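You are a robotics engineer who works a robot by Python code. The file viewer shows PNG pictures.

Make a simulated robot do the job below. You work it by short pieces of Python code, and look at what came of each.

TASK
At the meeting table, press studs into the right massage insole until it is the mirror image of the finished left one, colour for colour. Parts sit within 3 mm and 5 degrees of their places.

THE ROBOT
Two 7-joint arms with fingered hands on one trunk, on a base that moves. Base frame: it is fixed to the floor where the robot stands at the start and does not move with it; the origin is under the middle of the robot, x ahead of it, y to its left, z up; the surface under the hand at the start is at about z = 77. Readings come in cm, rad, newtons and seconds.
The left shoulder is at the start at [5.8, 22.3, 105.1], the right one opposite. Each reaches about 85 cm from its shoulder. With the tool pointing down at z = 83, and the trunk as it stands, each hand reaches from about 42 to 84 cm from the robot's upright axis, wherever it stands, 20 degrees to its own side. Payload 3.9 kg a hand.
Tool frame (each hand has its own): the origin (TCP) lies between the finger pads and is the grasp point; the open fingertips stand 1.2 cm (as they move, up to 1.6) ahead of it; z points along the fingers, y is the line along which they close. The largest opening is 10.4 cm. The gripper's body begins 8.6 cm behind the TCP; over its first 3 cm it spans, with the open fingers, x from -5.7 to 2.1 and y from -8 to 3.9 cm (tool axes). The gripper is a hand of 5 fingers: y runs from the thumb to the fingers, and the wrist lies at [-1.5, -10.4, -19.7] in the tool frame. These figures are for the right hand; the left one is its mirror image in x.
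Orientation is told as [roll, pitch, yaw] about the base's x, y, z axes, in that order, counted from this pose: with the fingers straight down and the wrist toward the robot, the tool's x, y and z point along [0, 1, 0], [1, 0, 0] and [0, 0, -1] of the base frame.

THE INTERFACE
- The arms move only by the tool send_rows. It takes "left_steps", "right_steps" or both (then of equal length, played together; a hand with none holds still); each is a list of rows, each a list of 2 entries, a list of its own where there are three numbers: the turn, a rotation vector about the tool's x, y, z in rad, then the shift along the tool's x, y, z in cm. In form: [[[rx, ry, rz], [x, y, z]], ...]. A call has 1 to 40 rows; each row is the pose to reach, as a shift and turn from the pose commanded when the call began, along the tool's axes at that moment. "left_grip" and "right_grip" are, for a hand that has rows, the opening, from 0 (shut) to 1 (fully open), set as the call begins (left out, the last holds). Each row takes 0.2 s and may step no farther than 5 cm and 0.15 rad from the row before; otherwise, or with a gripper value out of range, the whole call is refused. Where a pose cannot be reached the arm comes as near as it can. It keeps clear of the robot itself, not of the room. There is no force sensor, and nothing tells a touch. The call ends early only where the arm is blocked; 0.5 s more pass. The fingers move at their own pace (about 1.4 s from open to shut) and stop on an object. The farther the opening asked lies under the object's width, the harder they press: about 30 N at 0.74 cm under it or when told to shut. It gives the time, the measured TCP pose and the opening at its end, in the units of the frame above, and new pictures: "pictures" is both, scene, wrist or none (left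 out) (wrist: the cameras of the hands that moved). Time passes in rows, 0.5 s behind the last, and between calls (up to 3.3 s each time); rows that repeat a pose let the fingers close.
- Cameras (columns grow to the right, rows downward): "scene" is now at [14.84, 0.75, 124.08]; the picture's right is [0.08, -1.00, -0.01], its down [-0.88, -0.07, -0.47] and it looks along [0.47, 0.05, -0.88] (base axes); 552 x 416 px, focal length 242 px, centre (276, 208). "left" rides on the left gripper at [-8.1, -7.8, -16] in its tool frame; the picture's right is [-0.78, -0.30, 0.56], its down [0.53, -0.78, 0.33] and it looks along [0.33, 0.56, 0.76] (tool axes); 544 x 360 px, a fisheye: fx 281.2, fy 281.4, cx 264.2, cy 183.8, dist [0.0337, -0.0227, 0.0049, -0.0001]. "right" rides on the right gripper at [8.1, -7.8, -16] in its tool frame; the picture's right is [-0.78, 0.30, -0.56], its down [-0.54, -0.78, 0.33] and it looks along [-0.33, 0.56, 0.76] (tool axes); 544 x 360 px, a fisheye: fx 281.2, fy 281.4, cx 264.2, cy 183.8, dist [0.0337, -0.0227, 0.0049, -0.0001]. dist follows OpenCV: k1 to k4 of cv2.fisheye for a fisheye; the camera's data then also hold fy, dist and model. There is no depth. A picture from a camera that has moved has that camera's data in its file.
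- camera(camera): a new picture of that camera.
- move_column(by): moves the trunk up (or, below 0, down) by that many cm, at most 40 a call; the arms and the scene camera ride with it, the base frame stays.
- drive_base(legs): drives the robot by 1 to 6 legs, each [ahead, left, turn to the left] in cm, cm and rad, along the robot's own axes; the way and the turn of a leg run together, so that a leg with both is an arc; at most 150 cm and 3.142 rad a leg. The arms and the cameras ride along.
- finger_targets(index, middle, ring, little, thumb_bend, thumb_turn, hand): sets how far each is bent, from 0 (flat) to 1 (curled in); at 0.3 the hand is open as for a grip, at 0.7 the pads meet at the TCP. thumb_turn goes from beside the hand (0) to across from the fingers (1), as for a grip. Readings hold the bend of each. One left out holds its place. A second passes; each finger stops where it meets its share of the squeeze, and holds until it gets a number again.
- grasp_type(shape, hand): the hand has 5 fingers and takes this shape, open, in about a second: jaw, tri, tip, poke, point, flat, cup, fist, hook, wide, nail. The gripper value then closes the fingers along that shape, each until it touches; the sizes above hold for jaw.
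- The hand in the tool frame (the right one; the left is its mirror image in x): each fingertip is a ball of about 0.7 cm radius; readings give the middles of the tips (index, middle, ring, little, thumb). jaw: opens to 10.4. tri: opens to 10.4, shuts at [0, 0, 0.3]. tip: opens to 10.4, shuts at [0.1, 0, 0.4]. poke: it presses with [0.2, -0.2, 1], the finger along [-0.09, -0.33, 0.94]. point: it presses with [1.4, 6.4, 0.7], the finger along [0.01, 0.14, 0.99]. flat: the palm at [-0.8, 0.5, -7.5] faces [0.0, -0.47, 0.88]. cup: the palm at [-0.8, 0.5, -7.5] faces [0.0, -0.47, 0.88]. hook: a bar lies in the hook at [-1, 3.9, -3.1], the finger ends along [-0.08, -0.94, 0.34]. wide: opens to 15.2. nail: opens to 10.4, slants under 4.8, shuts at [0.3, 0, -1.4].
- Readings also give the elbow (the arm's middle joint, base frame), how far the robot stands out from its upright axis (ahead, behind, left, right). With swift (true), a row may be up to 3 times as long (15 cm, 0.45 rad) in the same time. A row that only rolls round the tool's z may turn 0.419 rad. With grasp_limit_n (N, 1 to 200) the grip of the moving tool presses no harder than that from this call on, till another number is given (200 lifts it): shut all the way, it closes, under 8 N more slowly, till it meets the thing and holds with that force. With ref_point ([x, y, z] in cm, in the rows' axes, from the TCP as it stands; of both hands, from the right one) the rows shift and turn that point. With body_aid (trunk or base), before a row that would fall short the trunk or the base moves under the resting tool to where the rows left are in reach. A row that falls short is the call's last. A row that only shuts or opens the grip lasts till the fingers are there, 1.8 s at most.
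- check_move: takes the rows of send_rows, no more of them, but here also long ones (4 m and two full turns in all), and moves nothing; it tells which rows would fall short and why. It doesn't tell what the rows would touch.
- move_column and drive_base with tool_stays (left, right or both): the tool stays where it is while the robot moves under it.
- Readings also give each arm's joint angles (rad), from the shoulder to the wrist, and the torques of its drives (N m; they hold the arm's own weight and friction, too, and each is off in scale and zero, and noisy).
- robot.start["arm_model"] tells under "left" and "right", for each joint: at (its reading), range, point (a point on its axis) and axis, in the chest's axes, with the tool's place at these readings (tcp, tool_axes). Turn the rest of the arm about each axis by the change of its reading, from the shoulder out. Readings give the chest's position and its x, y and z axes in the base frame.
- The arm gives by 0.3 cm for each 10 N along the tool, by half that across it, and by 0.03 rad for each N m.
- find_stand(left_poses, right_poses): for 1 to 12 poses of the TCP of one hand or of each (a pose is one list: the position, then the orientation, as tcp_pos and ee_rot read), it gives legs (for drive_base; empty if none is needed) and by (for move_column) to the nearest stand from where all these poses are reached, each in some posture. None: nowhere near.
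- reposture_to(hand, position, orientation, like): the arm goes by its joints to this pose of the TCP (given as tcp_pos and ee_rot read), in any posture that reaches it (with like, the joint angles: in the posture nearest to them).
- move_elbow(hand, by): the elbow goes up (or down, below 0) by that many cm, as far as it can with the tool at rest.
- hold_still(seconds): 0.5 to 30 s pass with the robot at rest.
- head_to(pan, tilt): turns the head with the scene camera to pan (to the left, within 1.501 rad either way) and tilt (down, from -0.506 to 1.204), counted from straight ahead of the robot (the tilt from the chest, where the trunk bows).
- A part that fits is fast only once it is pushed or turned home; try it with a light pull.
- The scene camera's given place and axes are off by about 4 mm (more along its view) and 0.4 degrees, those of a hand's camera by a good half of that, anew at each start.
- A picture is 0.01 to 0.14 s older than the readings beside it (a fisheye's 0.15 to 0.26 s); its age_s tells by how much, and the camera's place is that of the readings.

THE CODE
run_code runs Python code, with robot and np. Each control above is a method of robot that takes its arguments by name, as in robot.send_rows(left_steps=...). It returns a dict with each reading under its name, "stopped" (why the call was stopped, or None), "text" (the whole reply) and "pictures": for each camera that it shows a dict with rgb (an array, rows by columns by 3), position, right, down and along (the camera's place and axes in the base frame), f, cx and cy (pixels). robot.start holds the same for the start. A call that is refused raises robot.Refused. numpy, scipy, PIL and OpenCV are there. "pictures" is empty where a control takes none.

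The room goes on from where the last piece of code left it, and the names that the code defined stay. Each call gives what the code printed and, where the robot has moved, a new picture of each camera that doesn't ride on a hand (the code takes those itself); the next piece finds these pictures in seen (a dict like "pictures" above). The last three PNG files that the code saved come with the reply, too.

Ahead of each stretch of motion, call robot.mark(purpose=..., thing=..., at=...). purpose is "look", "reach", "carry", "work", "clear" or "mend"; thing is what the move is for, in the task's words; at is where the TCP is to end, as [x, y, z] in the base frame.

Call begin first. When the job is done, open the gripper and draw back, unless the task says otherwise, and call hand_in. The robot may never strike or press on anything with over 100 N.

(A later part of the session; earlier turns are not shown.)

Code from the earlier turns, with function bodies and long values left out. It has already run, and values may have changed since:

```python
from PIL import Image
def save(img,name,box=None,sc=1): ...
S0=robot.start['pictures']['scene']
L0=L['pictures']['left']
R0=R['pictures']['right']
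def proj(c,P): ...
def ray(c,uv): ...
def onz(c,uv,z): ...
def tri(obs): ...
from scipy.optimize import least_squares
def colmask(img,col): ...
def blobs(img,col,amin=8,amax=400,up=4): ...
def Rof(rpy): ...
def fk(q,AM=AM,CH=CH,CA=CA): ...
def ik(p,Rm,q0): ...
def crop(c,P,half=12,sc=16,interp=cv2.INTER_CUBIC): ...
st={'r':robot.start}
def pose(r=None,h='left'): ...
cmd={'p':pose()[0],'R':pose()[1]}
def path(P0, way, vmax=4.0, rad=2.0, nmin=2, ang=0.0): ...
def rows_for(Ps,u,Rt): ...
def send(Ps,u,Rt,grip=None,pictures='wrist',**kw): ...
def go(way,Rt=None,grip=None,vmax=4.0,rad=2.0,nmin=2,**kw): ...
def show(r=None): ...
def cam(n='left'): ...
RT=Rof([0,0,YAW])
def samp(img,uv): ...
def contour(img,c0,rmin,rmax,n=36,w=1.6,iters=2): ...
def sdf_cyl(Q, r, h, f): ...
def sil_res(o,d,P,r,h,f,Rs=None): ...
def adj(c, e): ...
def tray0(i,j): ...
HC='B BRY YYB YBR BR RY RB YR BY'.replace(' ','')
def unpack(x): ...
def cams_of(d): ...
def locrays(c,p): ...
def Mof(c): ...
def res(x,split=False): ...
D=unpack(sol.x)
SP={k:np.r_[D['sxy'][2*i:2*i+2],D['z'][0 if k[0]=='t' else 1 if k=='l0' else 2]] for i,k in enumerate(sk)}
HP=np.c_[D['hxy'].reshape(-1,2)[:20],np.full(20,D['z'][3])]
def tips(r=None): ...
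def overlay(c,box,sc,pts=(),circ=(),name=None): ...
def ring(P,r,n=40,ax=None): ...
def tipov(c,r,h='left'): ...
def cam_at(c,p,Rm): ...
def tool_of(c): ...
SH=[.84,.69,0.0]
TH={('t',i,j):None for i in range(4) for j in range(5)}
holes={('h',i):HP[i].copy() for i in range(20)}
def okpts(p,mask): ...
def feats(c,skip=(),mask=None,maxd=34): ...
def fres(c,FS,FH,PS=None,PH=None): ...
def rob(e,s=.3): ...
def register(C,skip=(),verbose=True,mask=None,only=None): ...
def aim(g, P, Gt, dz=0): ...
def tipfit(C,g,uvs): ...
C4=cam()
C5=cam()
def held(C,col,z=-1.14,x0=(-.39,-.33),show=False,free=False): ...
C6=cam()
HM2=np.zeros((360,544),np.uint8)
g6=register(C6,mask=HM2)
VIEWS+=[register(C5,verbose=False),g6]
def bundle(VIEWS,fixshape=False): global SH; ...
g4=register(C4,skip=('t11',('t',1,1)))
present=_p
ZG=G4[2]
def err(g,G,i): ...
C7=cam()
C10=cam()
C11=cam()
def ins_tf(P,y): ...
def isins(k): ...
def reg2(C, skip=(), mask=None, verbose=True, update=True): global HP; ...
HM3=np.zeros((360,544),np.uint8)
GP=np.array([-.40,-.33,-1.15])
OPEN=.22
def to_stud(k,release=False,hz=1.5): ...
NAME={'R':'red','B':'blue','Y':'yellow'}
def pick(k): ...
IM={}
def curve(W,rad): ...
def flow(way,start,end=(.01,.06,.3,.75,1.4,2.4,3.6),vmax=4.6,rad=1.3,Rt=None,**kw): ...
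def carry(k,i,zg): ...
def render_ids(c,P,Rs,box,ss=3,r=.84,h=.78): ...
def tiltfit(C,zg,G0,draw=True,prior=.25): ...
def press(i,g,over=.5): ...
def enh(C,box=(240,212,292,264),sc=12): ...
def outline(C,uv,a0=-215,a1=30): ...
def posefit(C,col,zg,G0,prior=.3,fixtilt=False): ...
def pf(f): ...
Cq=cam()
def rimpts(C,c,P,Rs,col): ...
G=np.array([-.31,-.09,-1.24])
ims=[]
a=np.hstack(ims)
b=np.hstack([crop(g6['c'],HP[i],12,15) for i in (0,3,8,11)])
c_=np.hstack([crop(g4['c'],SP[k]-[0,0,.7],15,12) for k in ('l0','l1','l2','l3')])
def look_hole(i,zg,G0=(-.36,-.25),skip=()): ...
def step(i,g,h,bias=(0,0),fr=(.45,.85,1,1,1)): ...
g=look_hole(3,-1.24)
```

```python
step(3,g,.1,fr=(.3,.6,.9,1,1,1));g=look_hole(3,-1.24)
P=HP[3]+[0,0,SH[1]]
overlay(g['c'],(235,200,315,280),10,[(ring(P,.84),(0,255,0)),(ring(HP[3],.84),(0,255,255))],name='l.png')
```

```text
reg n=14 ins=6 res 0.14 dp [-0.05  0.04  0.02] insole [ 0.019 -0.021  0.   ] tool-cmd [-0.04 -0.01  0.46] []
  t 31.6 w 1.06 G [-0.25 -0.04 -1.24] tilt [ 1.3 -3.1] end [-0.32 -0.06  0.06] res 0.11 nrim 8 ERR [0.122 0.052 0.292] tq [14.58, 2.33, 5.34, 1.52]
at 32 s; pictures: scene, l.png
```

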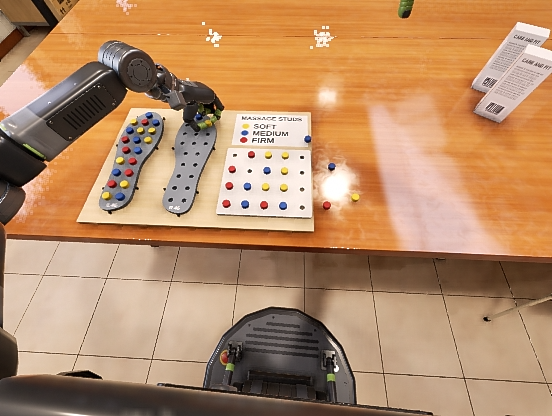

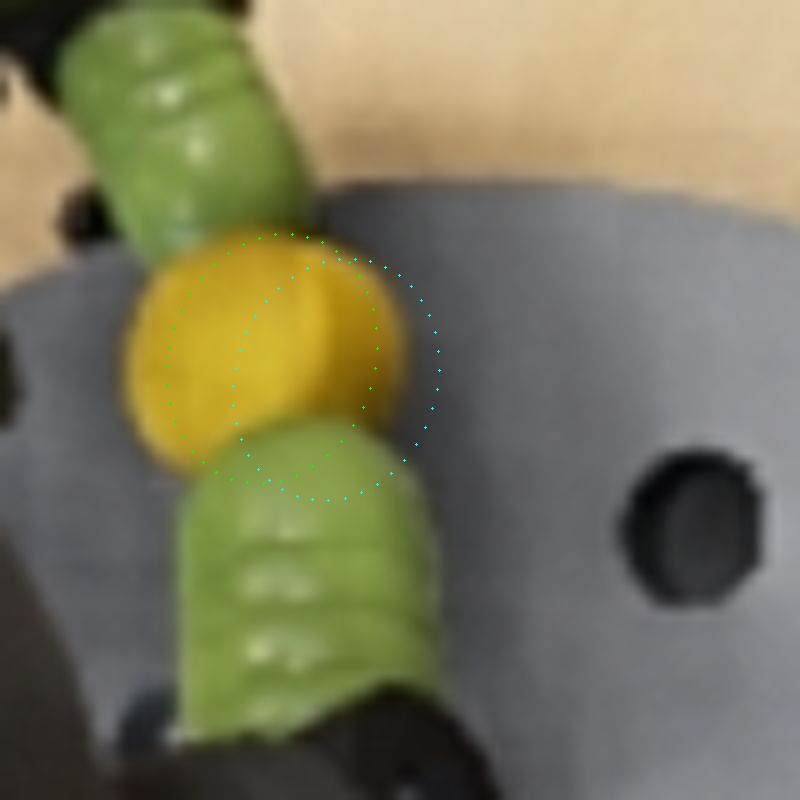

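```python
Cl=g['C']
def outline(C,uv,gam=1.0):
    img=(C['rgb'].astype(float)/255)**gam*255;raw=C['rgb'].astype(float)
    a=np.radians(np.arange(-250,50,4.));d=np.c_[np.cos(a),np.sin(a)];pts=[];rr=np.arange(8,19.5,.1)
    for ai,di in zip(np.degrees(a),d):
        q=uv+di*rr[:,None];pr=samp(raw,q);cc=pr/np.maximum(pr.sum(1,keepdims=True),1)
        ref=cc[10:30].mean(0);far=np.linalg.norm(cc-ref,axis=1);top=far[40:].max()
        i0=np.argmax(far>min(.5*top,.09))
        lo,hi=max(i0-17,0),min(i0+17,len(rr)-1)
        if ai<-200 or ai>10:
            o=pr[hi];
            if o[1]>o[0]*1.05 and o[1]>o[2]*1.25: continue
        if np.linalg.norm(pr[hi]-pr[lo])<25 or i0<20: continue
        pr=samp(img,q);dd=pr[hi]-pr[lo]
        al=np.clip((pr[lo:hi+1]-pr[lo])@dd/(dd@dd),0,1);pts.append(uv+di*(rr[lo]+(1-al).sum()*.1-.05))
    return np.array(pts)
_ol=outline
sets=((IM['grip']['C'],'Y',-1.26,(-.33,-.05)),(Cq,'Y',-1.24,(-.3,-.1)),(Cl,'Y',-1.3,(-.3,-.1)),(C4,'B',ZG,(-.4,-.35)),(C5,'B',ZG,(-.4,-.35)),(C6,'B',ZG,(-.4,-.35)),(C7,'B',ZG,(-.4,-.35)),(C10,'B',ZG,(-.4,-.35)))
for gam in (2.2,1.0):
    outline=lambda C,uv:_ol(C,uv,gam);ims=[];print(gam)
    for C,col,z,G0 in sets:
        f=posefit(C,col,z,G0);print(pf(f));ims.append(f['im'])
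Image.fromarray(np.vstack([np.hstack(ims[:3]),np.hstack(ims[3:6])])).save('l.png')
a=[overlay(C,(244,216,284,256),14) for C in (IM['grip']['C'],Cq,Cl)]
Image.fromarray(np.hstack(a)).save('a.png')
```

```text
2.2
G [-0.31 -0.01 -1.26] tilt [-0.1 -0.8] end [-0.33 -0.01  0.04] res 0.14 nrim 13
G [-0.33 -0.07 -1.24] tilt [3.3 0.5] end [-0.31 -0.15  0.06] res 0.16 nrim 8
G [-0.28 -0.06 -1.3 ] tilt [ 2.  -3.6] end [-0.36 -0.11 -0.  ] res 0.12 nrim 8
G [-0.42 -0.37 -1.17] tilt [-4.1 -2.4] end [-0.48 -0.28  0.12] res 0.21 nrim 11
G [-0.4  -0.34 -1.17] tilt [-2.9 -1.7] end [-0.44 -0.27  0.13] res 0.26 nrim 11
G [-0.38 -0.36 -1.17] tilt [ 1.  -1.2] end [-0.41 -0.38  0.13] res 0.21 nrim 12
G [-0.39 -0.37 -1.17] tilt [-1.2  0. ] end [-0.39 -0.34  0.13] res 0.18 nrim 12
G [-0.41 -0.41 -1.17] tilt [-1.3 -0.7] end [-0.42 -0.38  0.13] res 0.20 nrim 11
1.0
G [-0.31  0.   -1.26] tilt [ 0.4 -0.1] end [-0.31 -0.01  0.04] res 0.18 nrim 13
G [-0.32 -0.09 -1.24] tilt [ 1.3 -0.4] end [-0.33 -0.12  0.06] res 0.21 nrim 7
G [-0.28 -0.06 -1.3 ] tilt [ 2. -3.] end [-0.35 -0.11 -0.  ] res 0.10 nrim 8
G [-0.42 -0.36 -1.17] tilt [-3.7 -1.9] end [-0.46 -0.27  0.13] res 0.24 nrim 11
G [-0.41 -0.3  -1.17] tilt [ 3.2 -1.6] end [-0.44 -0.37  0.13] res 0.23 nrim 11
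G [-0.4  -0.33 -1.17] tilt [3.8 0.8] end [-0.38 -0.42  0.13] res 0.32 nrim 11
G [-0.39 -0.35 -1.17] tilt [0.2 0.4] end [-0.38 -0.36  0.13] res 0.23 nrim 12
G [-0.4  -0.39 -1.17] tilt [-1.9 -0.4] end [-0.41 -0.35  0.13] res 0.23 nrim 11
at 32 s; pictures: l.png, a.png
```

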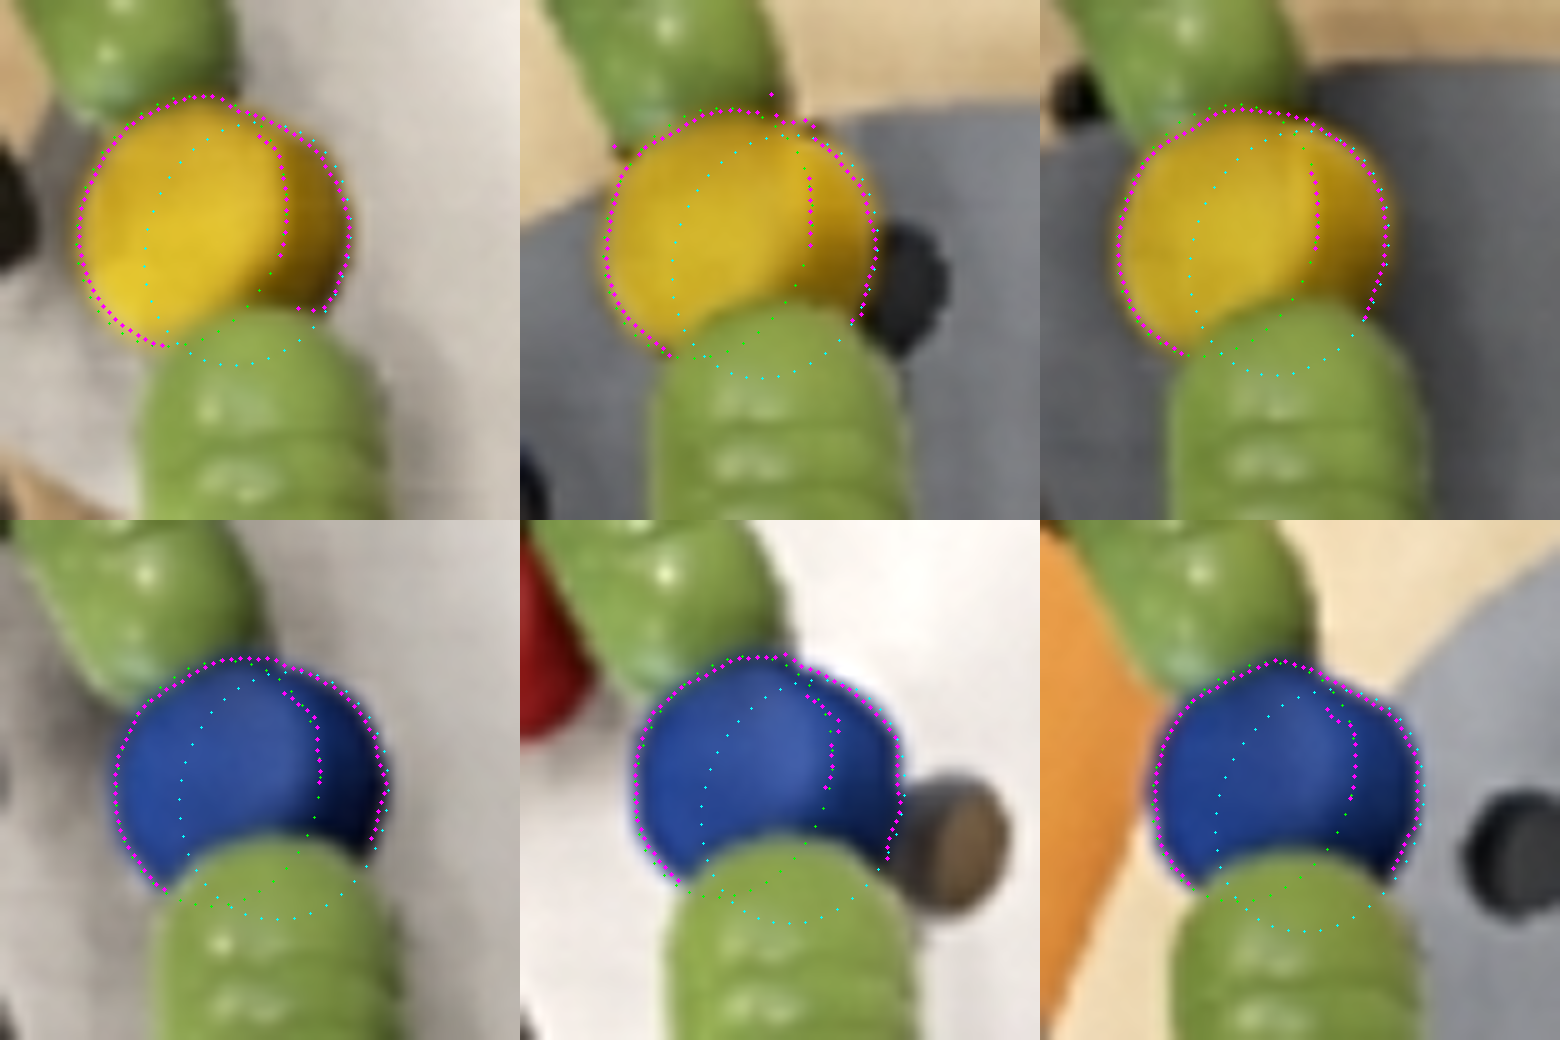

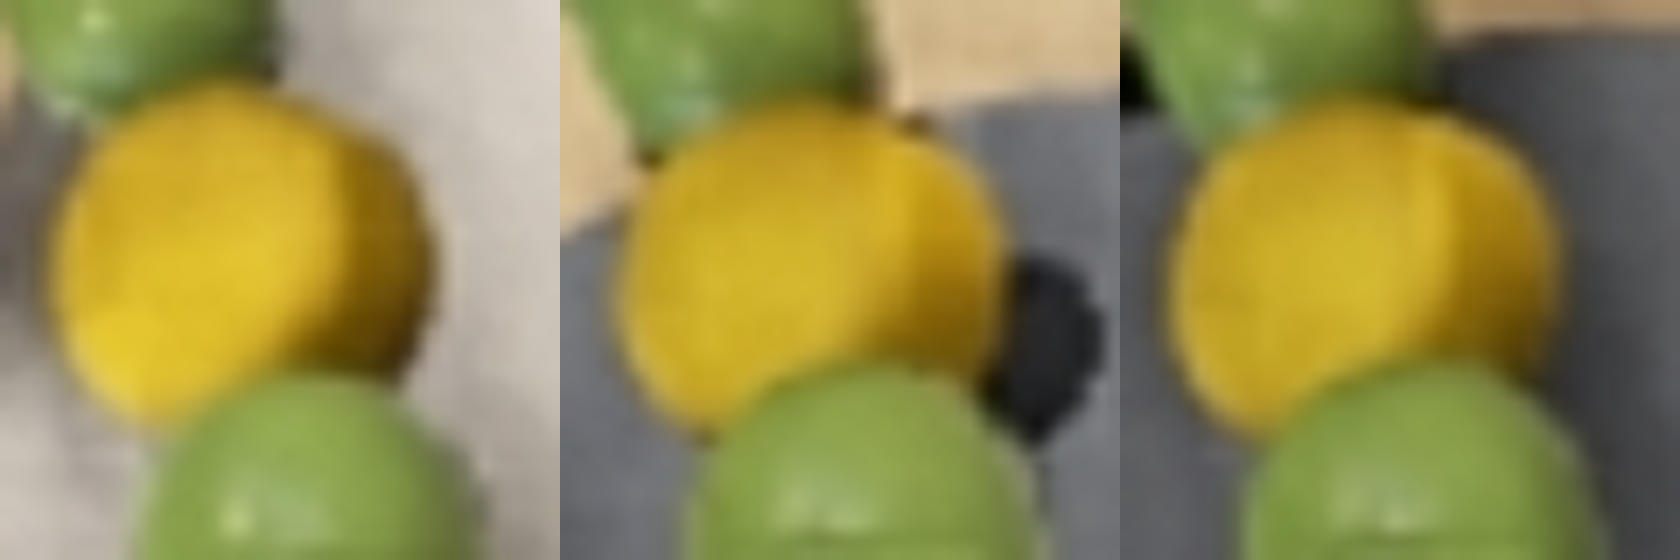

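```python
outline=lambda C,uv:_ol(C,uv,1.6)
# legend dots: flat on the card
cS=adj(S0,D['eS']);cL=adj(L0,D['eL']+D['nL']);cR=adj(R0,D['eR'])
for col,P in (('Y',[63.1,13.6,78.3]),('B',[60.8,13.5,78.3]),('R',[58.4,13.4,78.3])):
    obs=[]
    for c in (cS,cL,cR,g6['c'],IM['press']['c']):
        b=blobs(c['rgb'],col,amin=10,amax=900);uv=proj(c,P)[0];j=np.linalg.norm(b[:,:2]-uv,axis=1).argmin()
        rp=np.sqrt(b[j,2]/np.pi);p,w=contour(c['rgb'],b[j,:2],rp*.6,rp*1.5);Q=onz(c,p,78.3)
        s=least_squares(lambda x:np.linalg.norm(Q[:,:2]-x[:2],axis=1)-x[2],[*P[:2],1]).x
        obs.append((c,proj(c,[*s[:2],78.3])[0]))
    print(col,tri(obs))
ims=[]
for gg,k in ((g4,'l0'),(g4,'l1'),(g4,'l2'),(g2_:=VIEWS[1],'l3')):
    P=SP[k];uv=proj(gg['c'],P-[0,0,.7])[0];box=(int(uv[0])-15,int(uv[1])-15,int(uv[0])+15,int(uv[1])+15)
    ims.append(np.vstack([overlay(gg['c'],box,14),overlay(gg['c'],box,14,[(ring(P,.835),(0,255,0)),(ring(P-[0,0,.776],.835),(0,255,255)),(ring(P-[0,0,1.28],.45),(255,255,255))])]))
Image.fromarray(np.hstack(ims)).save('l.png')
```

```text
Y (array([63.38097738, 13.52599917, 78.15077011]), [array([ 0.1, -0.2]), array([0.1, 0.1]), array([-0. ,  0.1]), array([0.1, 0.7]), array([-0.3, -0.5])])
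B (array([60.96470436, 13.4440748 , 78.19553032]), [array([0. , 0.1]), array([0., 0.]), array([-0.1,  0. ]), array([-0. ,  0.5]), array([-0.4, -0.7])])
R (array([58.54766485, 13.35846762, 78.20013906]), [array([-0. ,  0.1]), array([0.1, 0. ]), array([-0.1,  0. ]), array([-0.1,  0.4]), array([-0.3, -0.7])])
at 32 s; pictures: l.png
```

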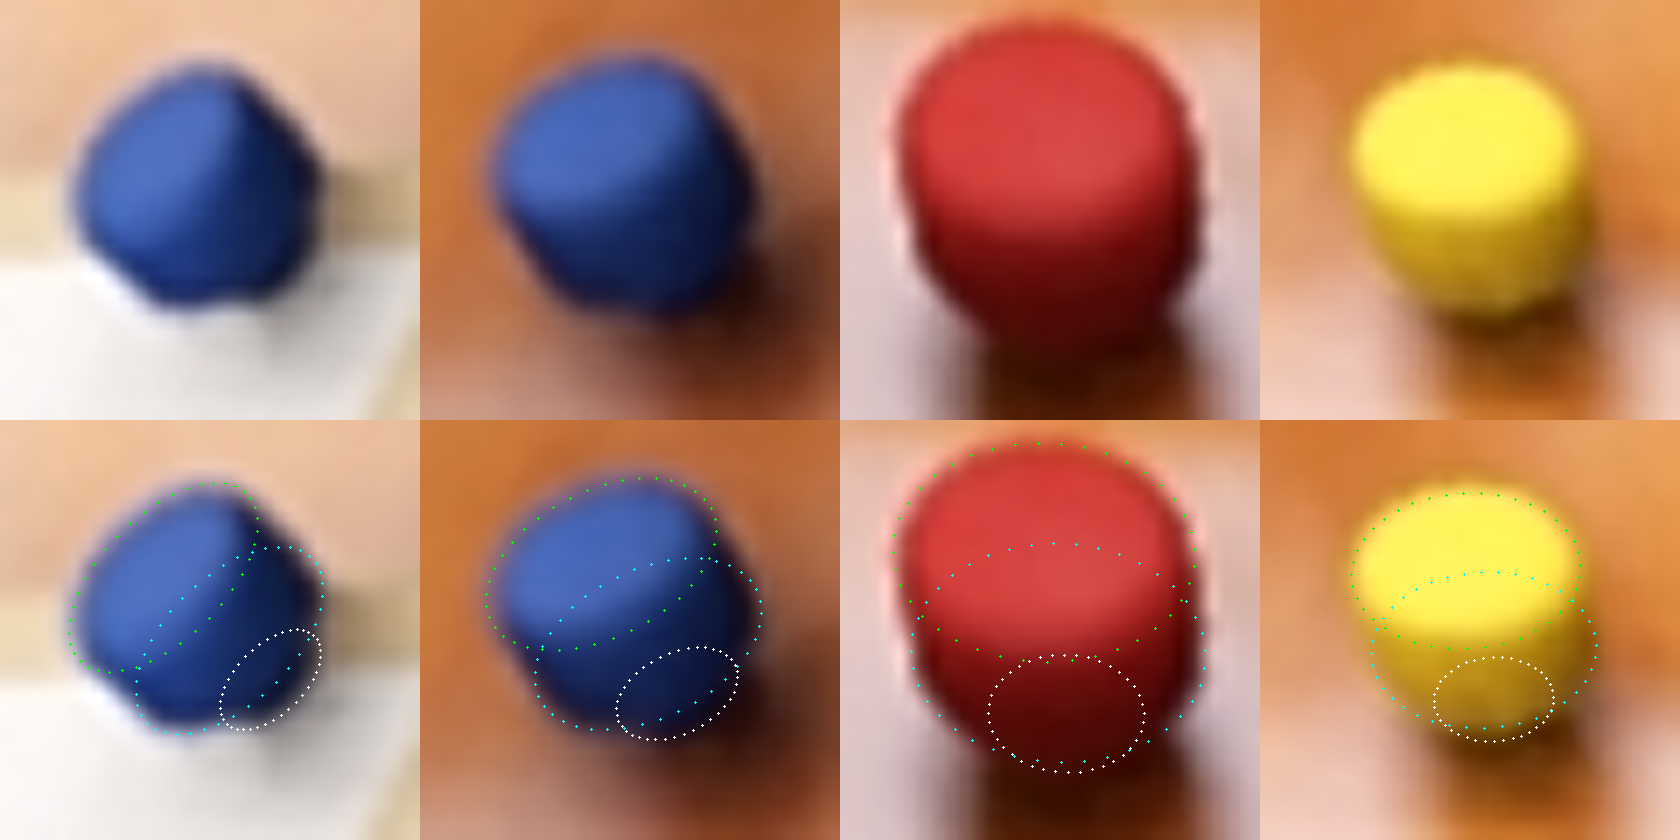

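```python
def nudge(d,n=3,hold=2):
    p0=cmd['p'].copy();return send([p0+np.array(d)*min(1,(k+1)/n) for k in range(n+hold)],np.ones(n+hold),cmd['R'],pictures='none')
def seatview(g,i):
    P=HP[i]+[0,0,SH[1]];return overlay(g['c'],(235,200,315,280),8,[(ring(P,.84),(0,255,0)),(ring(HP[i],.84),(0,255,255))])
nudge([.15,0,0]);g=look_hole(3,-1.24);Image.fromarray(seatview(g,3)).save('l.png')
```

```text
reg n=14 ins=6 res 0.11 dp [-0.03 -0.07 -0.02] insole [-0.023  0.001 -0.001] tool-cmd [-0.1  -0.01  0.15] []
  t 32.7 w 1.09 G [-0.31 -0.08 -1.24] tilt [-1.5  1. ] end [-0.29 -0.04  0.06] res 0.21 nrim 8 ERR [ 0.205  0.036 -0.022] tq [16.75, 2.71, 6.6, 1.73]
at 33 s; pictures: scene, l.png
```

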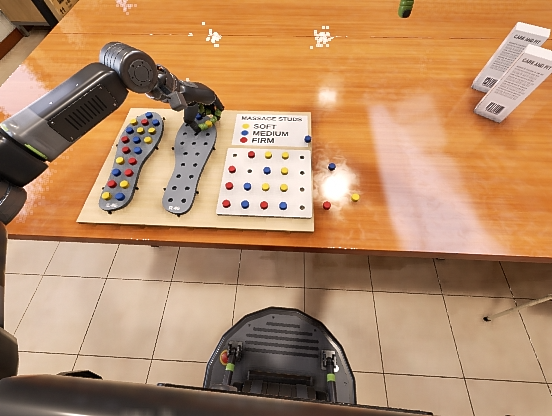

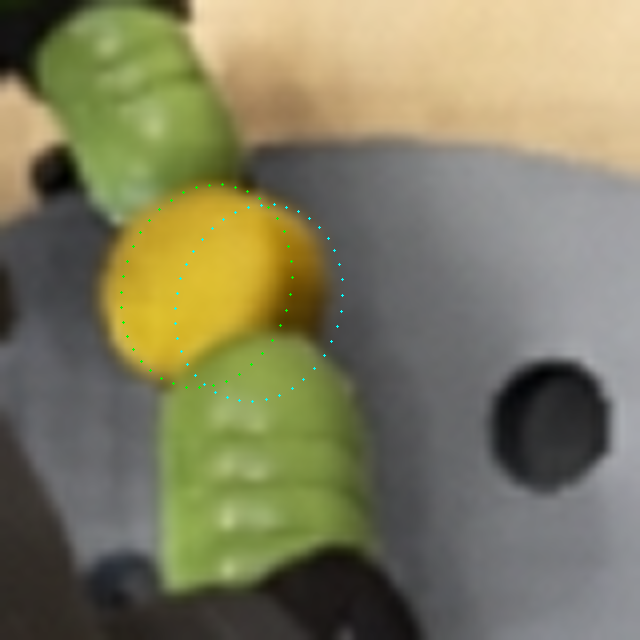

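```python
robot.mark(purpose='work',thing='yellow stud',at=np.round(cmd['p']+[0,0,-.6],1).tolist())
nudge([-.08,0,-.65],4,2);g=look_hole(3,-1.24);Image.fromarray(seatview(g,3)).save('l.png');show()
```

```text
reg n=14 ins=6 res 0.11 dp [-0.05 -0.1  -0.01] insole [0.003 0.015 0.   ] tool-cmd [-0.09 -0.01  0.7 ] []
  t 34.0 w 1.17 G [-0.27 -0.06 -1.24] tilt [-1.5  1.5] end [-0.24 -0.03  0.06] res 0.16 nrim 8 ERR [ 0.17   0.045 -0.115] tq [13.14, 1.62, 4.21, 1.56]
t 34.0 cmd [62.25 22.91 77.74] pos [62.01, 22.77, 78.31] rot [0.003, 0.001, -0.681] w 1.17 tips [-0.35, 1.13, -1.51] [-0.41, -1.54, -1.56] chest [2.11, 0.07, 105.7]
at 34 s; pictures: scene, l.png
```

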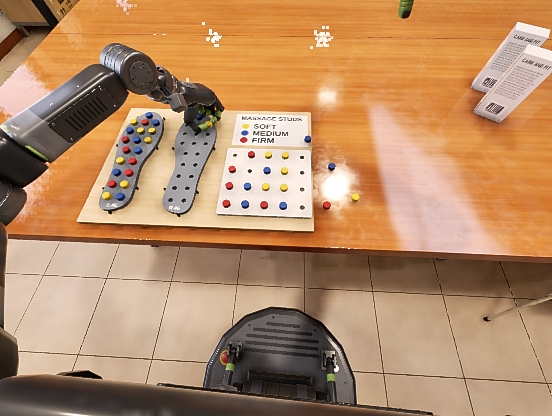

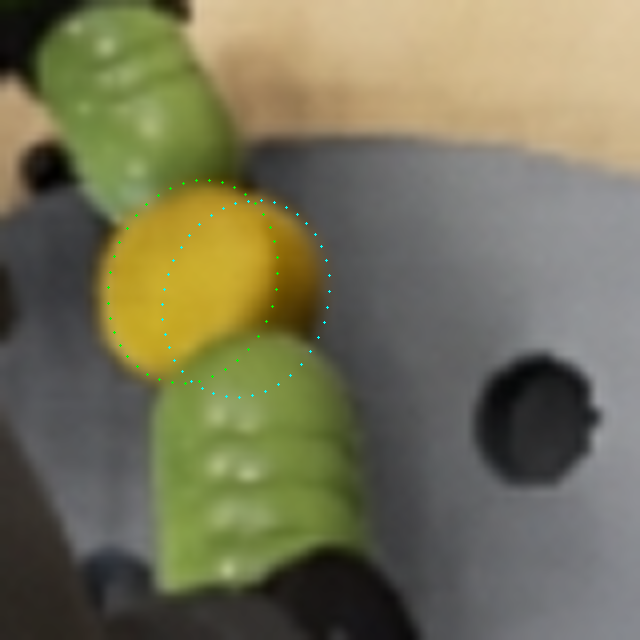

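```python
def studoff(g,k):
    # where a placed stud shows against its seat, at seat height
    c=g['c'];col,P=present[k];uv=proj(c,P-[0,0,.39])[0];rp=.87*281/np.linalg.norm(P-c['position'])
    p,w=contour(g['C']['rgb'],uv,rp*.72,rp*1.4,n=60);ok=okpts(p,HM3)&(w>30);dl=locrays(c,p[ok])@Mof(c)
    if ok.sum()<25: return None
    s=least_squares(lambda x:np.r_[rob(sil_res(c['position'],dl,P+[x[0],x[1],0],*SH)*rp/.87-x[2]),x[2]/.15],np.zeros(3),x_scale=.1)
    return np.round(s.x[:2],3)
def placed(i):
    del holes['h',i];SP['p%d'%i]=HP[i]+[0,0,SH[1]];present['p%d'%i]=(HC[i],SP['p%d'%i].copy())
robot.mark(purpose='clear',thing='yellow stud',at=np.round(cmd['p']+[0,0,3],1).tolist())
p0=cmd['p'].copy()
r=send([p0+[0,0,z] for z in (.35,.55,.7,1.2,2.1,2.8,3.0,3.0)],np.ones(8),RT,grip=OPEN,pictures='none');placed(3)
C=cam();g=reg2(C,mask=HM3,skip=('p3',));print(studoff(g,'p3'))
gg=reg2(C11,mask=HM3,skip=('p0','p3'),update=False);print(studoff(gg,'p0'))
P=SP['p3'];overlay(g['c'],(245,200,325,280),10,[(ring(P,.84),(0,255,0)),(ring(HP[3],.84),(0,255,255))],name='l.png')
save(cam('scene')['rgb'],'a.png',(130,95,230,145),14)
```

```text
reg n=16 ins=6 res 0.10 dp [-0.06 -0.07  0.04] insole [ 0.006 -0.002 -0.001] tool-cmd [-0.08  0.    0.24] []
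[0.004 0.025]
  reg n=15 ins=11 res 0.09 dp [-0.17  0.06 -0.09] insole [0.063 0.014 0.002] tool-cmd [2.65 3.11 0.64] [(('t', 0, 0), 4.0)]
[0.079 0.026]
at 36 s; pictures: scene, l.png, a.png
```

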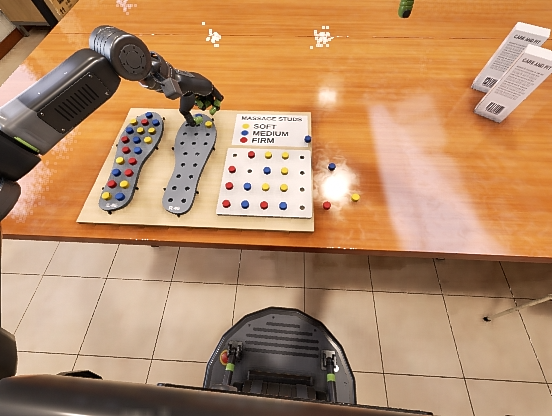

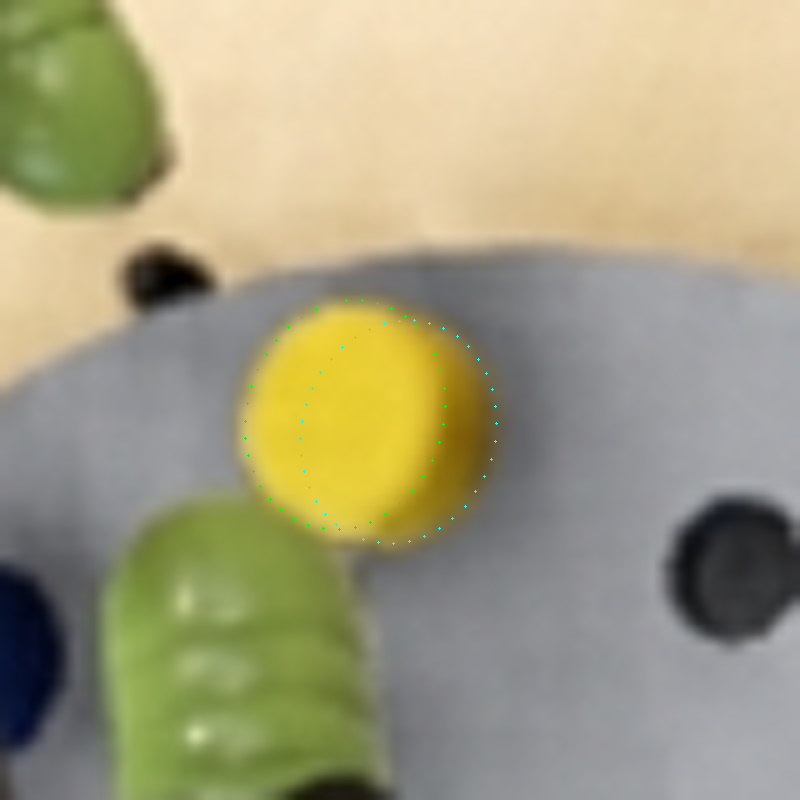

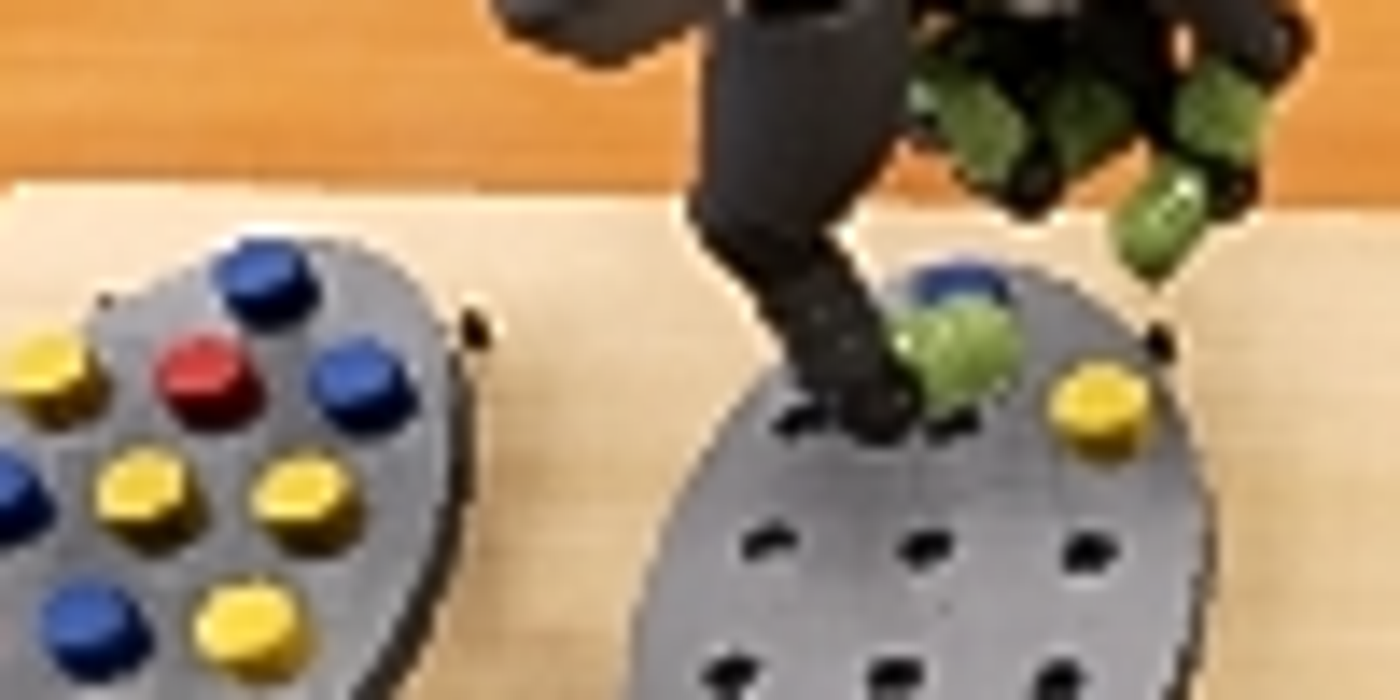

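```python
robot.mark(purpose='work',thing='yellow stud',at=np.round(SP['p3']-RT@GP,1).tolist())
tg=aim(g,SP['p3'],np.array([-.38,-.25,-1.2]));p0=cmd['p'].copy()
r=send([p0+(tg-p0)*[a,a,b] for a,b in((.6,.2),(1,.55),(1,.87),(1,1))],np.ones(4),RT,pictures='none')
r=send([tg]*6,np.ones(6),RT,grip=0,grasp_limit_n=3,pictures='none');show()
ga=look_hole(3,-1.2,skip=('p3',));a=seatview(ga,3)
nudge([0,0,.65],3,2);show()
Cb=cam();gb=reg2(Cb,mask=HM2,skip=('p3',),update=False);print(pf(posefit(Cb,'Y',-1.2,ga['G'],prior=.05)))
gt=register(Cb,mask=HM2,only=lambda k:not isins(k));gi=register(Cb,mask=HM2,skip=('p3',),only=isins)
Image.fromarray(np.hstack([a,seatview(gt,3)])).save('l.png')
```

```text
t 39.0 cmd [62.3  22.8  78.35] pos [62.13, 22.73, 78.39] rot [0.001, 0.003, -0.681] w 1.23 tips [-0.28, 1.32, -1.35] [-0.32, -1.43, -1.47] chest [2.09, 0.08, 105.75]
  reg n=14 ins=6 res 0.12 dp [-0.03 -0.02  0.08] insole [ 0.029 -0.013 -0.001] tool-cmd [-0.08 -0.    0.16] []
  t 39.0 w 1.23 G [-0.28 -0.1  -1.2 ] tilt [1.2 0. ] end [-0.28 -0.13  0.1 ] res 0.22 nrim 8 ERR [ 0.148  0.001 -0.082] tq [17.05, 3.27, 6.7, 2.32]
t 40.1 cmd [62.3 22.8 79. ] pos [62.19, 22.83, 79.07] rot [0.001, 0.003, -0.681] w 1.23 tips [-0.28, 1.32, -1.35] [-0.32, -1.43, -1.47] chest [2.09, 0.08, 105.75]
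  reg n=14 ins=6 res 0.11 dp [-0.   -0.05 -0.05] insole [-0.01   0.006 -0.002] tool-cmd [-0.08  0.01  0.14] []
G [-0.31 -0.13 -1.2 ] tilt [ 0.3 -0.7] end [-0.33 -0.14  0.1 ] res 0.15 nrim 9
reg: studs 6 holes 2 med res 0.13 dp [-0.   -0.04  0.01] dr [ 0.0043 -0.      0.0047] tool [62.22 22.82 79.2 ] cmd [62.3 22.8 79. ]
reg: studs 0 holes 6 med res 0.12 dp [ 0.01 -0.04 -0.05] dr [ 0.0001 -0.0013  0.0059] tool [62.24 22.82 79.15] cmd [62.3 22.8 79. ]
at 40 s; pictures: scene, l.png
```

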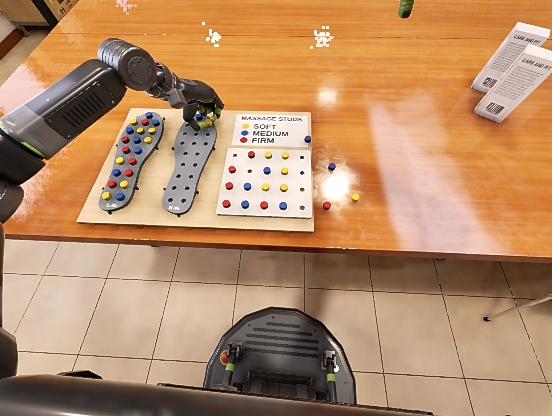

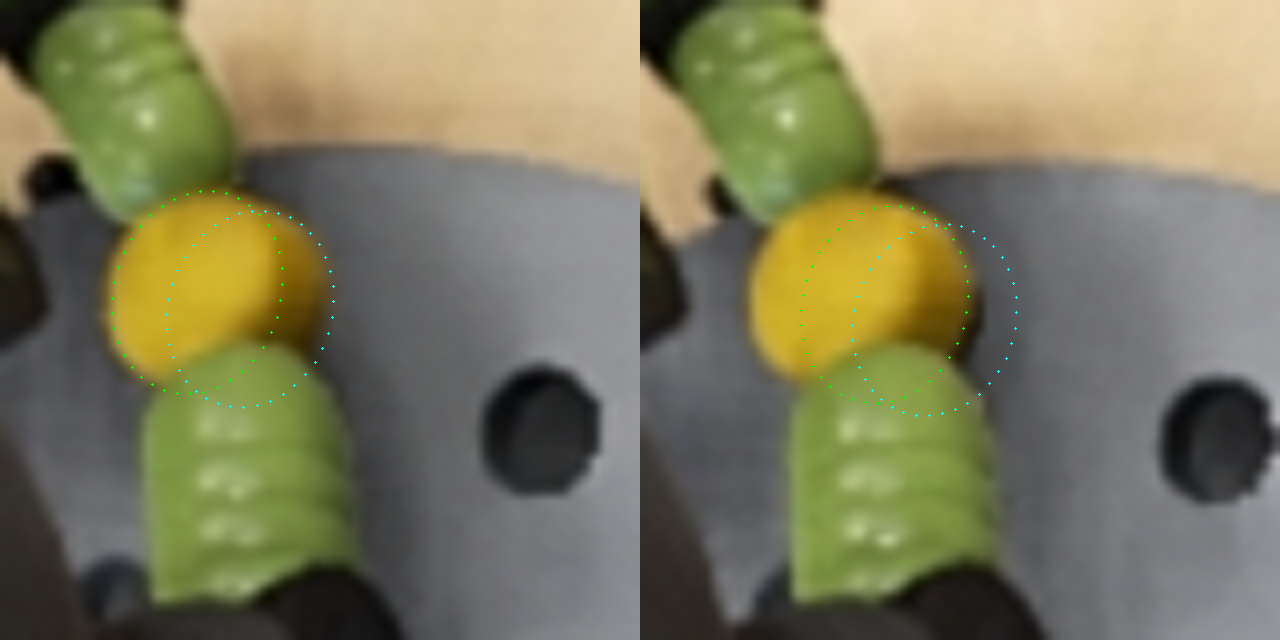

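```python
robot.mark(purpose='mend',thing='yellow stud',at=[62.3,22.8,78.5])
nudge([0,0,-.7],4,1)
g=look_hole(3,-1.39,skip=('p3',))
assert g['e'][2]<.25 and st['r']['left_joint torques'][0]>14.5
tg=aim(g,SP['p3'],np.array([-.36,-.25,-1.06]));p0=cmd['p'].copy();print(tg-p0)
r=send([p0,p0,p0+(tg-p0)*.6,tg+[0,0,.06],tg+[0,0,.06]],np.ones(5),RT,grip=.19,pictures='none')
g=reg2(cam(),mask=HM3,skip=('p3',));print('seat in tool',np.round(g['R'].T@(SP['p3']-g['p']),2));a=seatview(g,3)
r=send([cmd['p']]*5,np.ones(5),RT,grip=0,grasp_limit_n=10,pictures='none');show()
g=reg2(cam(),mask=HM2,skip=('p3',));Gm=g['R'].T@(SP['p3']-g['p']);print('seat in tool',np.round(Gm,2))
g=look_hole(3,Gm[2],skip=('p3',));Image.fromarray(np.hstack([a,seatview(g,3)])).save('l.png')
```

```text
reg n=14 ins=6 res 0.11 dp [-0.05 -0.01  0.19] insole [-0.034  0.029 -0.001] tool-cmd [-0.12  0.08  0.34] []
  t 41.2 w 1.24 G [-0.4  -0.2  -1.39] tilt [ 1.3 -0.6] end [-0.42 -0.23 -0.09] res 0.30 nrim 9 ERR [-0.018  0.022  0.231] tq [15.82, 2.73, 6.56, 2.05]
[ 0.02157259 -0.08685192  0.09833919]
  reg n=13 ins=5 res 0.11 dp [-0.11 -0.03  0.05] insole [ 0.005  0.008 -0.   ] tool-cmd [-0.24 -0.04  0.22] []
seat in tool [-0.19 -0.23 -1.11]
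t 45.0 cmd [62.33 22.72 78.46] pos [62.06, 22.69, 78.56] rot [0.001, 0.003, -0.681] w 1.13 tips [-0.32, 1.38, -1.3] [-0.27, -1.52, -1.53] chest [2.09, 0.08, 105.75]
  reg n=14 ins=6 res 0.12 dp [-0.11 -0.02  0.03] insole [ 0.043 -0.033 -0.001] tool-cmd [-0.24 -0.04  0.23] []
seat in tool [-0.19 -0.18 -1.11]
  reg n=14 ins=6 res 0.12 dp [-0.11 -0.03  0.03] insole [ 0.005 -0.003 -0.   ] tool-cmd [-0.23 -0.05  0.23] []
  t 45.0 w 1.13 G [-0.17 -0.14 -1.11] tilt [0.1 0.8] end [-0.15 -0.15  0.19] res 0.25 nrim 8 ERR [ 0.04   0.004 -0.001] tq [16.51, 3.15, 6.55, 2.28]
at 45 s; pictures: scene, l.png
```

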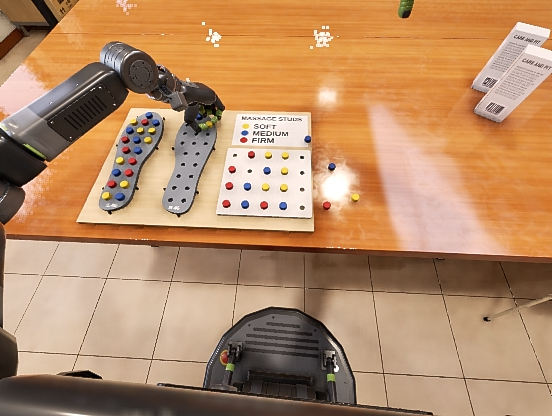

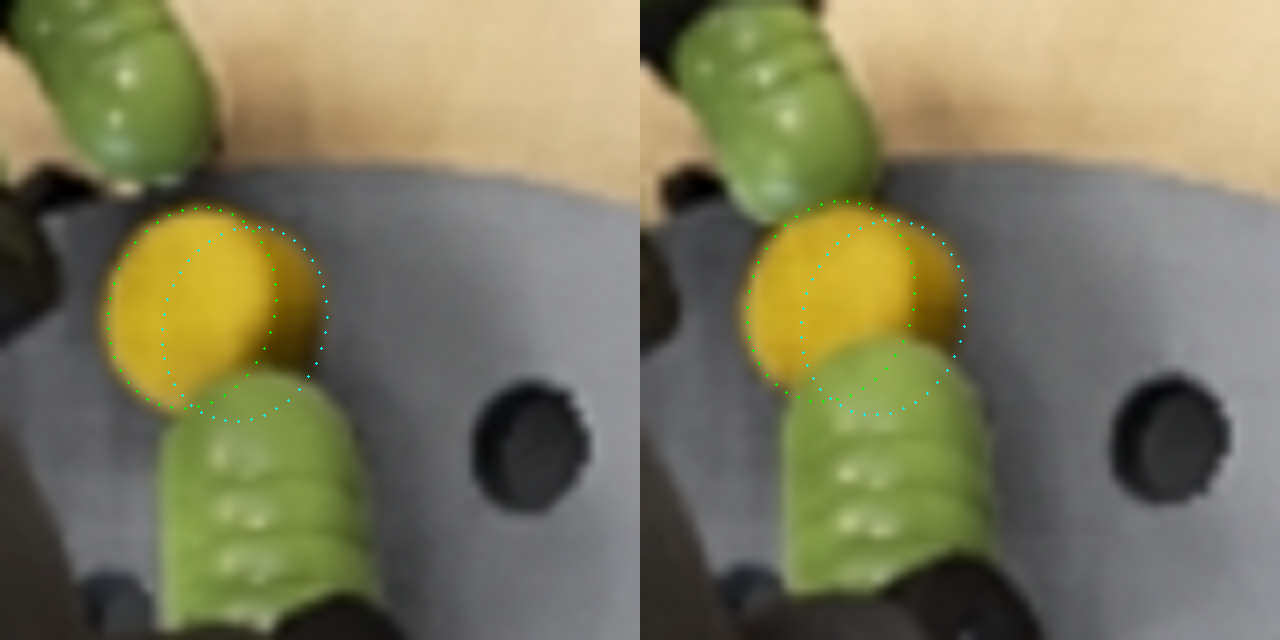

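```python
robot.mark(purpose='work',thing='yellow stud',at=np.round(cmd['p']+[0,0,-.6],1).tolist())
nudge([0,0,-.65],3,2);g=look_hole(3,-1.11,G0=(-.17,-.14),skip=('p3',));a=seatview(g,3);show()
print('seat in tool',np.round(g['R'].T@(SP['p3']-g['p']),2))
p0=cmd['p'].copy()
r=send([p0+[0,0,z] for z in (.3,.6,.85,1.05,1.1,1.1)],np.ones(6),RT,grip=0,grasp_limit_n=3,pictures='none');show()
Cb=cam();print(pf(posefit(Cb,'Y',-1.11,g['G'],prior=.05)))
gt=register(Cb,mask=HM2,only=lambda k:not isins(k));gi=register(Cb,mask=HM2,skip=('p3',),only=isins)
print('seat in tool',np.round(gi['R'].T@(SP['p3']-gi['p']),2))
Image.fromarray(np.hstack([a,seatview(gi,3)])).save('l.png')
```

```text
reg n=14 ins=6 res 0.12 dp [-0.1  -0.    0.07] insole [ 0.045 -0.007  0.   ] tool-cmd [-0.14 -0.05  0.81] []
  t 46.3 w 1.2 G [-0.15 -0.13 -1.11] tilt [ 0.3 -0.1] end [-0.15 -0.14  0.19] res 0.21 nrim 7 ERR [ 0.104  0.01  -0.065] tq [11.7, 3.25, 4.18, 0.98]
t 46.3 cmd [62.33 22.72 77.81] pos [62.2, 22.62, 78.6] rot [0.005, -0.002, -0.682] w 1.2 tips [-0.28, 1.3, -1.41] [-0.27, -1.52, -1.53] chest [1.92, -0.03, 105.8]
seat in tool [-0.22 -0.21 -1.18]
t 47.7 cmd [62.33 22.72 78.91] pos [62.15, 22.75, 79.01] rot [0.003, 0.004, -0.684] w 1.27 tips [-0.28, 1.3, -1.41] [-0.27, -1.52, -1.53] chest [2.01, 0.04, 105.62]
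G [-0.18 -0.13 -1.11] tilt [-0.1  0.6] end [-0.17 -0.13  0.19] res 0.20 nrim 9
reg: studs 6 holes 2 med res 0.14 dp [-0.05 -0.04  0.1 ] dr [ 0.0043 -0.      0.0038] tool [62.2  22.82 79.15] cmd [62.33 22.72 78.91]
reg: studs 0 holes 6 med res 0.16 dp [-0.12 -0.18 -0.24] dr [ 0.0035  0.0004 -0.0036] tool [62.13 22.67 78.81] cmd [62.33 22.72 78.91]
seat in tool [-0.2  -0.16 -0.99]
at 48 s; pictures: scene, l.png
```

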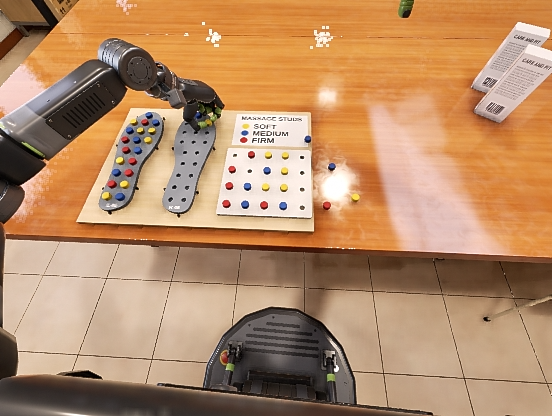

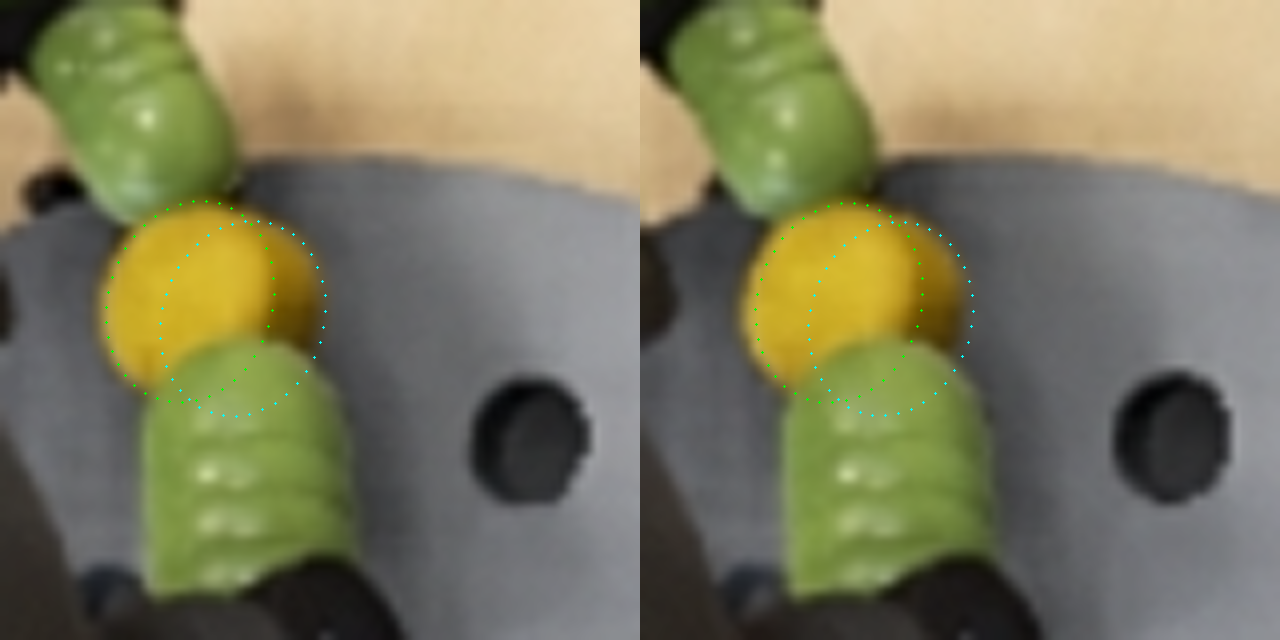

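```python
END=(.003,.02,.08,.3,.75,1.4,2.4,3.6)
GP=np.array([-.36,-.2,-1.07]);OPEN=.21;OFF=np.array([-.1,0,.24])
def release_to(k,start=(.35,.22,.15,.5,1.1,2.0,3.2),hz=1.3):
    tg=SP[k]-RT@GP+[0,0,hz]-OFF;p0=cmd['p'].copy();zc=max(tg[2]+2.0,81.6)
    robot.mark(purpose='reach',thing=NAME[present[k][0]]+' stud',at=np.round(SP[k]-RT@GP,1).tolist())
    return flow([[*p0[:2],zc],[*tg[:2],zc],tg],start=start,end=END,grip=OPEN)
def pick(k):
    g=reg2(cam(),mask=HM3);IM['hover']=g
    tg=aim(g,SP[k],GP);assert np.linalg.norm((tg-cmd['p'])[:2])<.5 and g['res']<.3,tg-cmd['p']
    p0=cmd['p'];r=send([p0+(tg-p0)*[a,a,b] for a,b in((.7,.25),(1,.65),(1,.92),(1,.99),(1,1))],np.ones(5),RT,pictures='none')
    g=reg2(cam(),skip=(k,),mask=HM3,verbose=False);d=aim(g,SP[k],GP)-cmd['p'];print('  down: left to go',np.round(d,2))
    assert np.abs(d).max()<.3
    d=np.where(np.abs(d)>.07,d*.8,0);d[2]=max(d[2],0) if d[2]>-.12 else d[2]+.06
    r=send([cmd['p']+d]*4,np.ones(4),RT,grip=0,grasp_limit_n=10,pictures='none')
    C=cam();g=reg2(C,skip=(k,),mask=HM2,verbose=False);IM['grip']=g
    Gm=g['R'].T@(SP[k]-g['p']);f=posefit(C,present[k][0],Gm[2],held(C,present[k][0],z=Gm[2],x0=Gm[:2])[0],prior=.05);g['im']=f['im']
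    print('  grip t',r['time_s'],'w',r['left_gripper_width'],'map',np.round(Gm,2),pf(f),'tq',r['left_joint torques'][:4])
    assert .6<r['left_gripper_width']<1.6
    return Gm[2],f['mid'][:2]
def carry(k,i,zg,G0,hz=.9):
    col=present[k][0];assert col==HC[i],(col,HC[i])
    seat=HP[i]+[0,0,SH[1]]-RT@np.r_[G0,zg]
    robot.mark(purpose='carry',thing=NAME[col]+' stud',at=np.round(seat,1).tolist())
    tg=seat+[0,0,hz]-OFF;p0=cmd['p'];zc=tg[2]+2.3
    r=flow([[*p0[:2],zc],[*tg[:2],zc],tg],start=(.3,.8,1.3,2.2,3.4),end=END)
    del present[k]
    if k[0]=='t': holes['t',int(k[1]),int(k[2])]=TH['t',int(k[1]),int(k[2])]
    return look_hole(i,zg,G0)
robot.mark(purpose='clear',thing='yellow stud',at=[62.3,22.7,81.6])
nudge([0,0,-.55],3,0)
release_to('t01',start=(.02,.05,.15,.5,1.1,2.0,3.2));zg,G0=pick('t01')
g=carry('t01',2,zg,G0)
Image.fromarray(np.hstack([IM['grip']['im'],g['im']])).save('l.png')
```

```text
reg n=23 ins=1 res 0.12 dp [ 0.03 -0.04  0.25] insole [ 0.035 -0.029 -0.   ] tool-cmd [-0.02  0.11  0.26] []
  down: left to go [0.08 0.05 0.09]
  grip t 55.8 w 1.1 map [-0.28 -0.27 -1.09] G [-0.19 -0.14 -1.09] tilt [ 0.5 -2.4] end [-0.25 -0.15  0.21] res 0.29 nrim 11 tq [15.4, 2.13, 6.67, 1.88]
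  reg n=18 ins=11 res 0.11 dp [-0.13 -0.08  0.06] insole [ 0.062 -0.009  0.001] tool-cmd [-0.1   0.12  0.27] [('p3', 2.53)]
  t 59.0 w 1.09 G [-0.22 -0.1  -1.09] tilt [ 0.5 -1.9] end [-0.26 -0.11  0.21] res 0.36 nrim 11 ERR [-0.049  0.077  0.927] tq [15.69, 2.69, 7.01, 1.6]
at 59 s; pictures: scene, l.png
```

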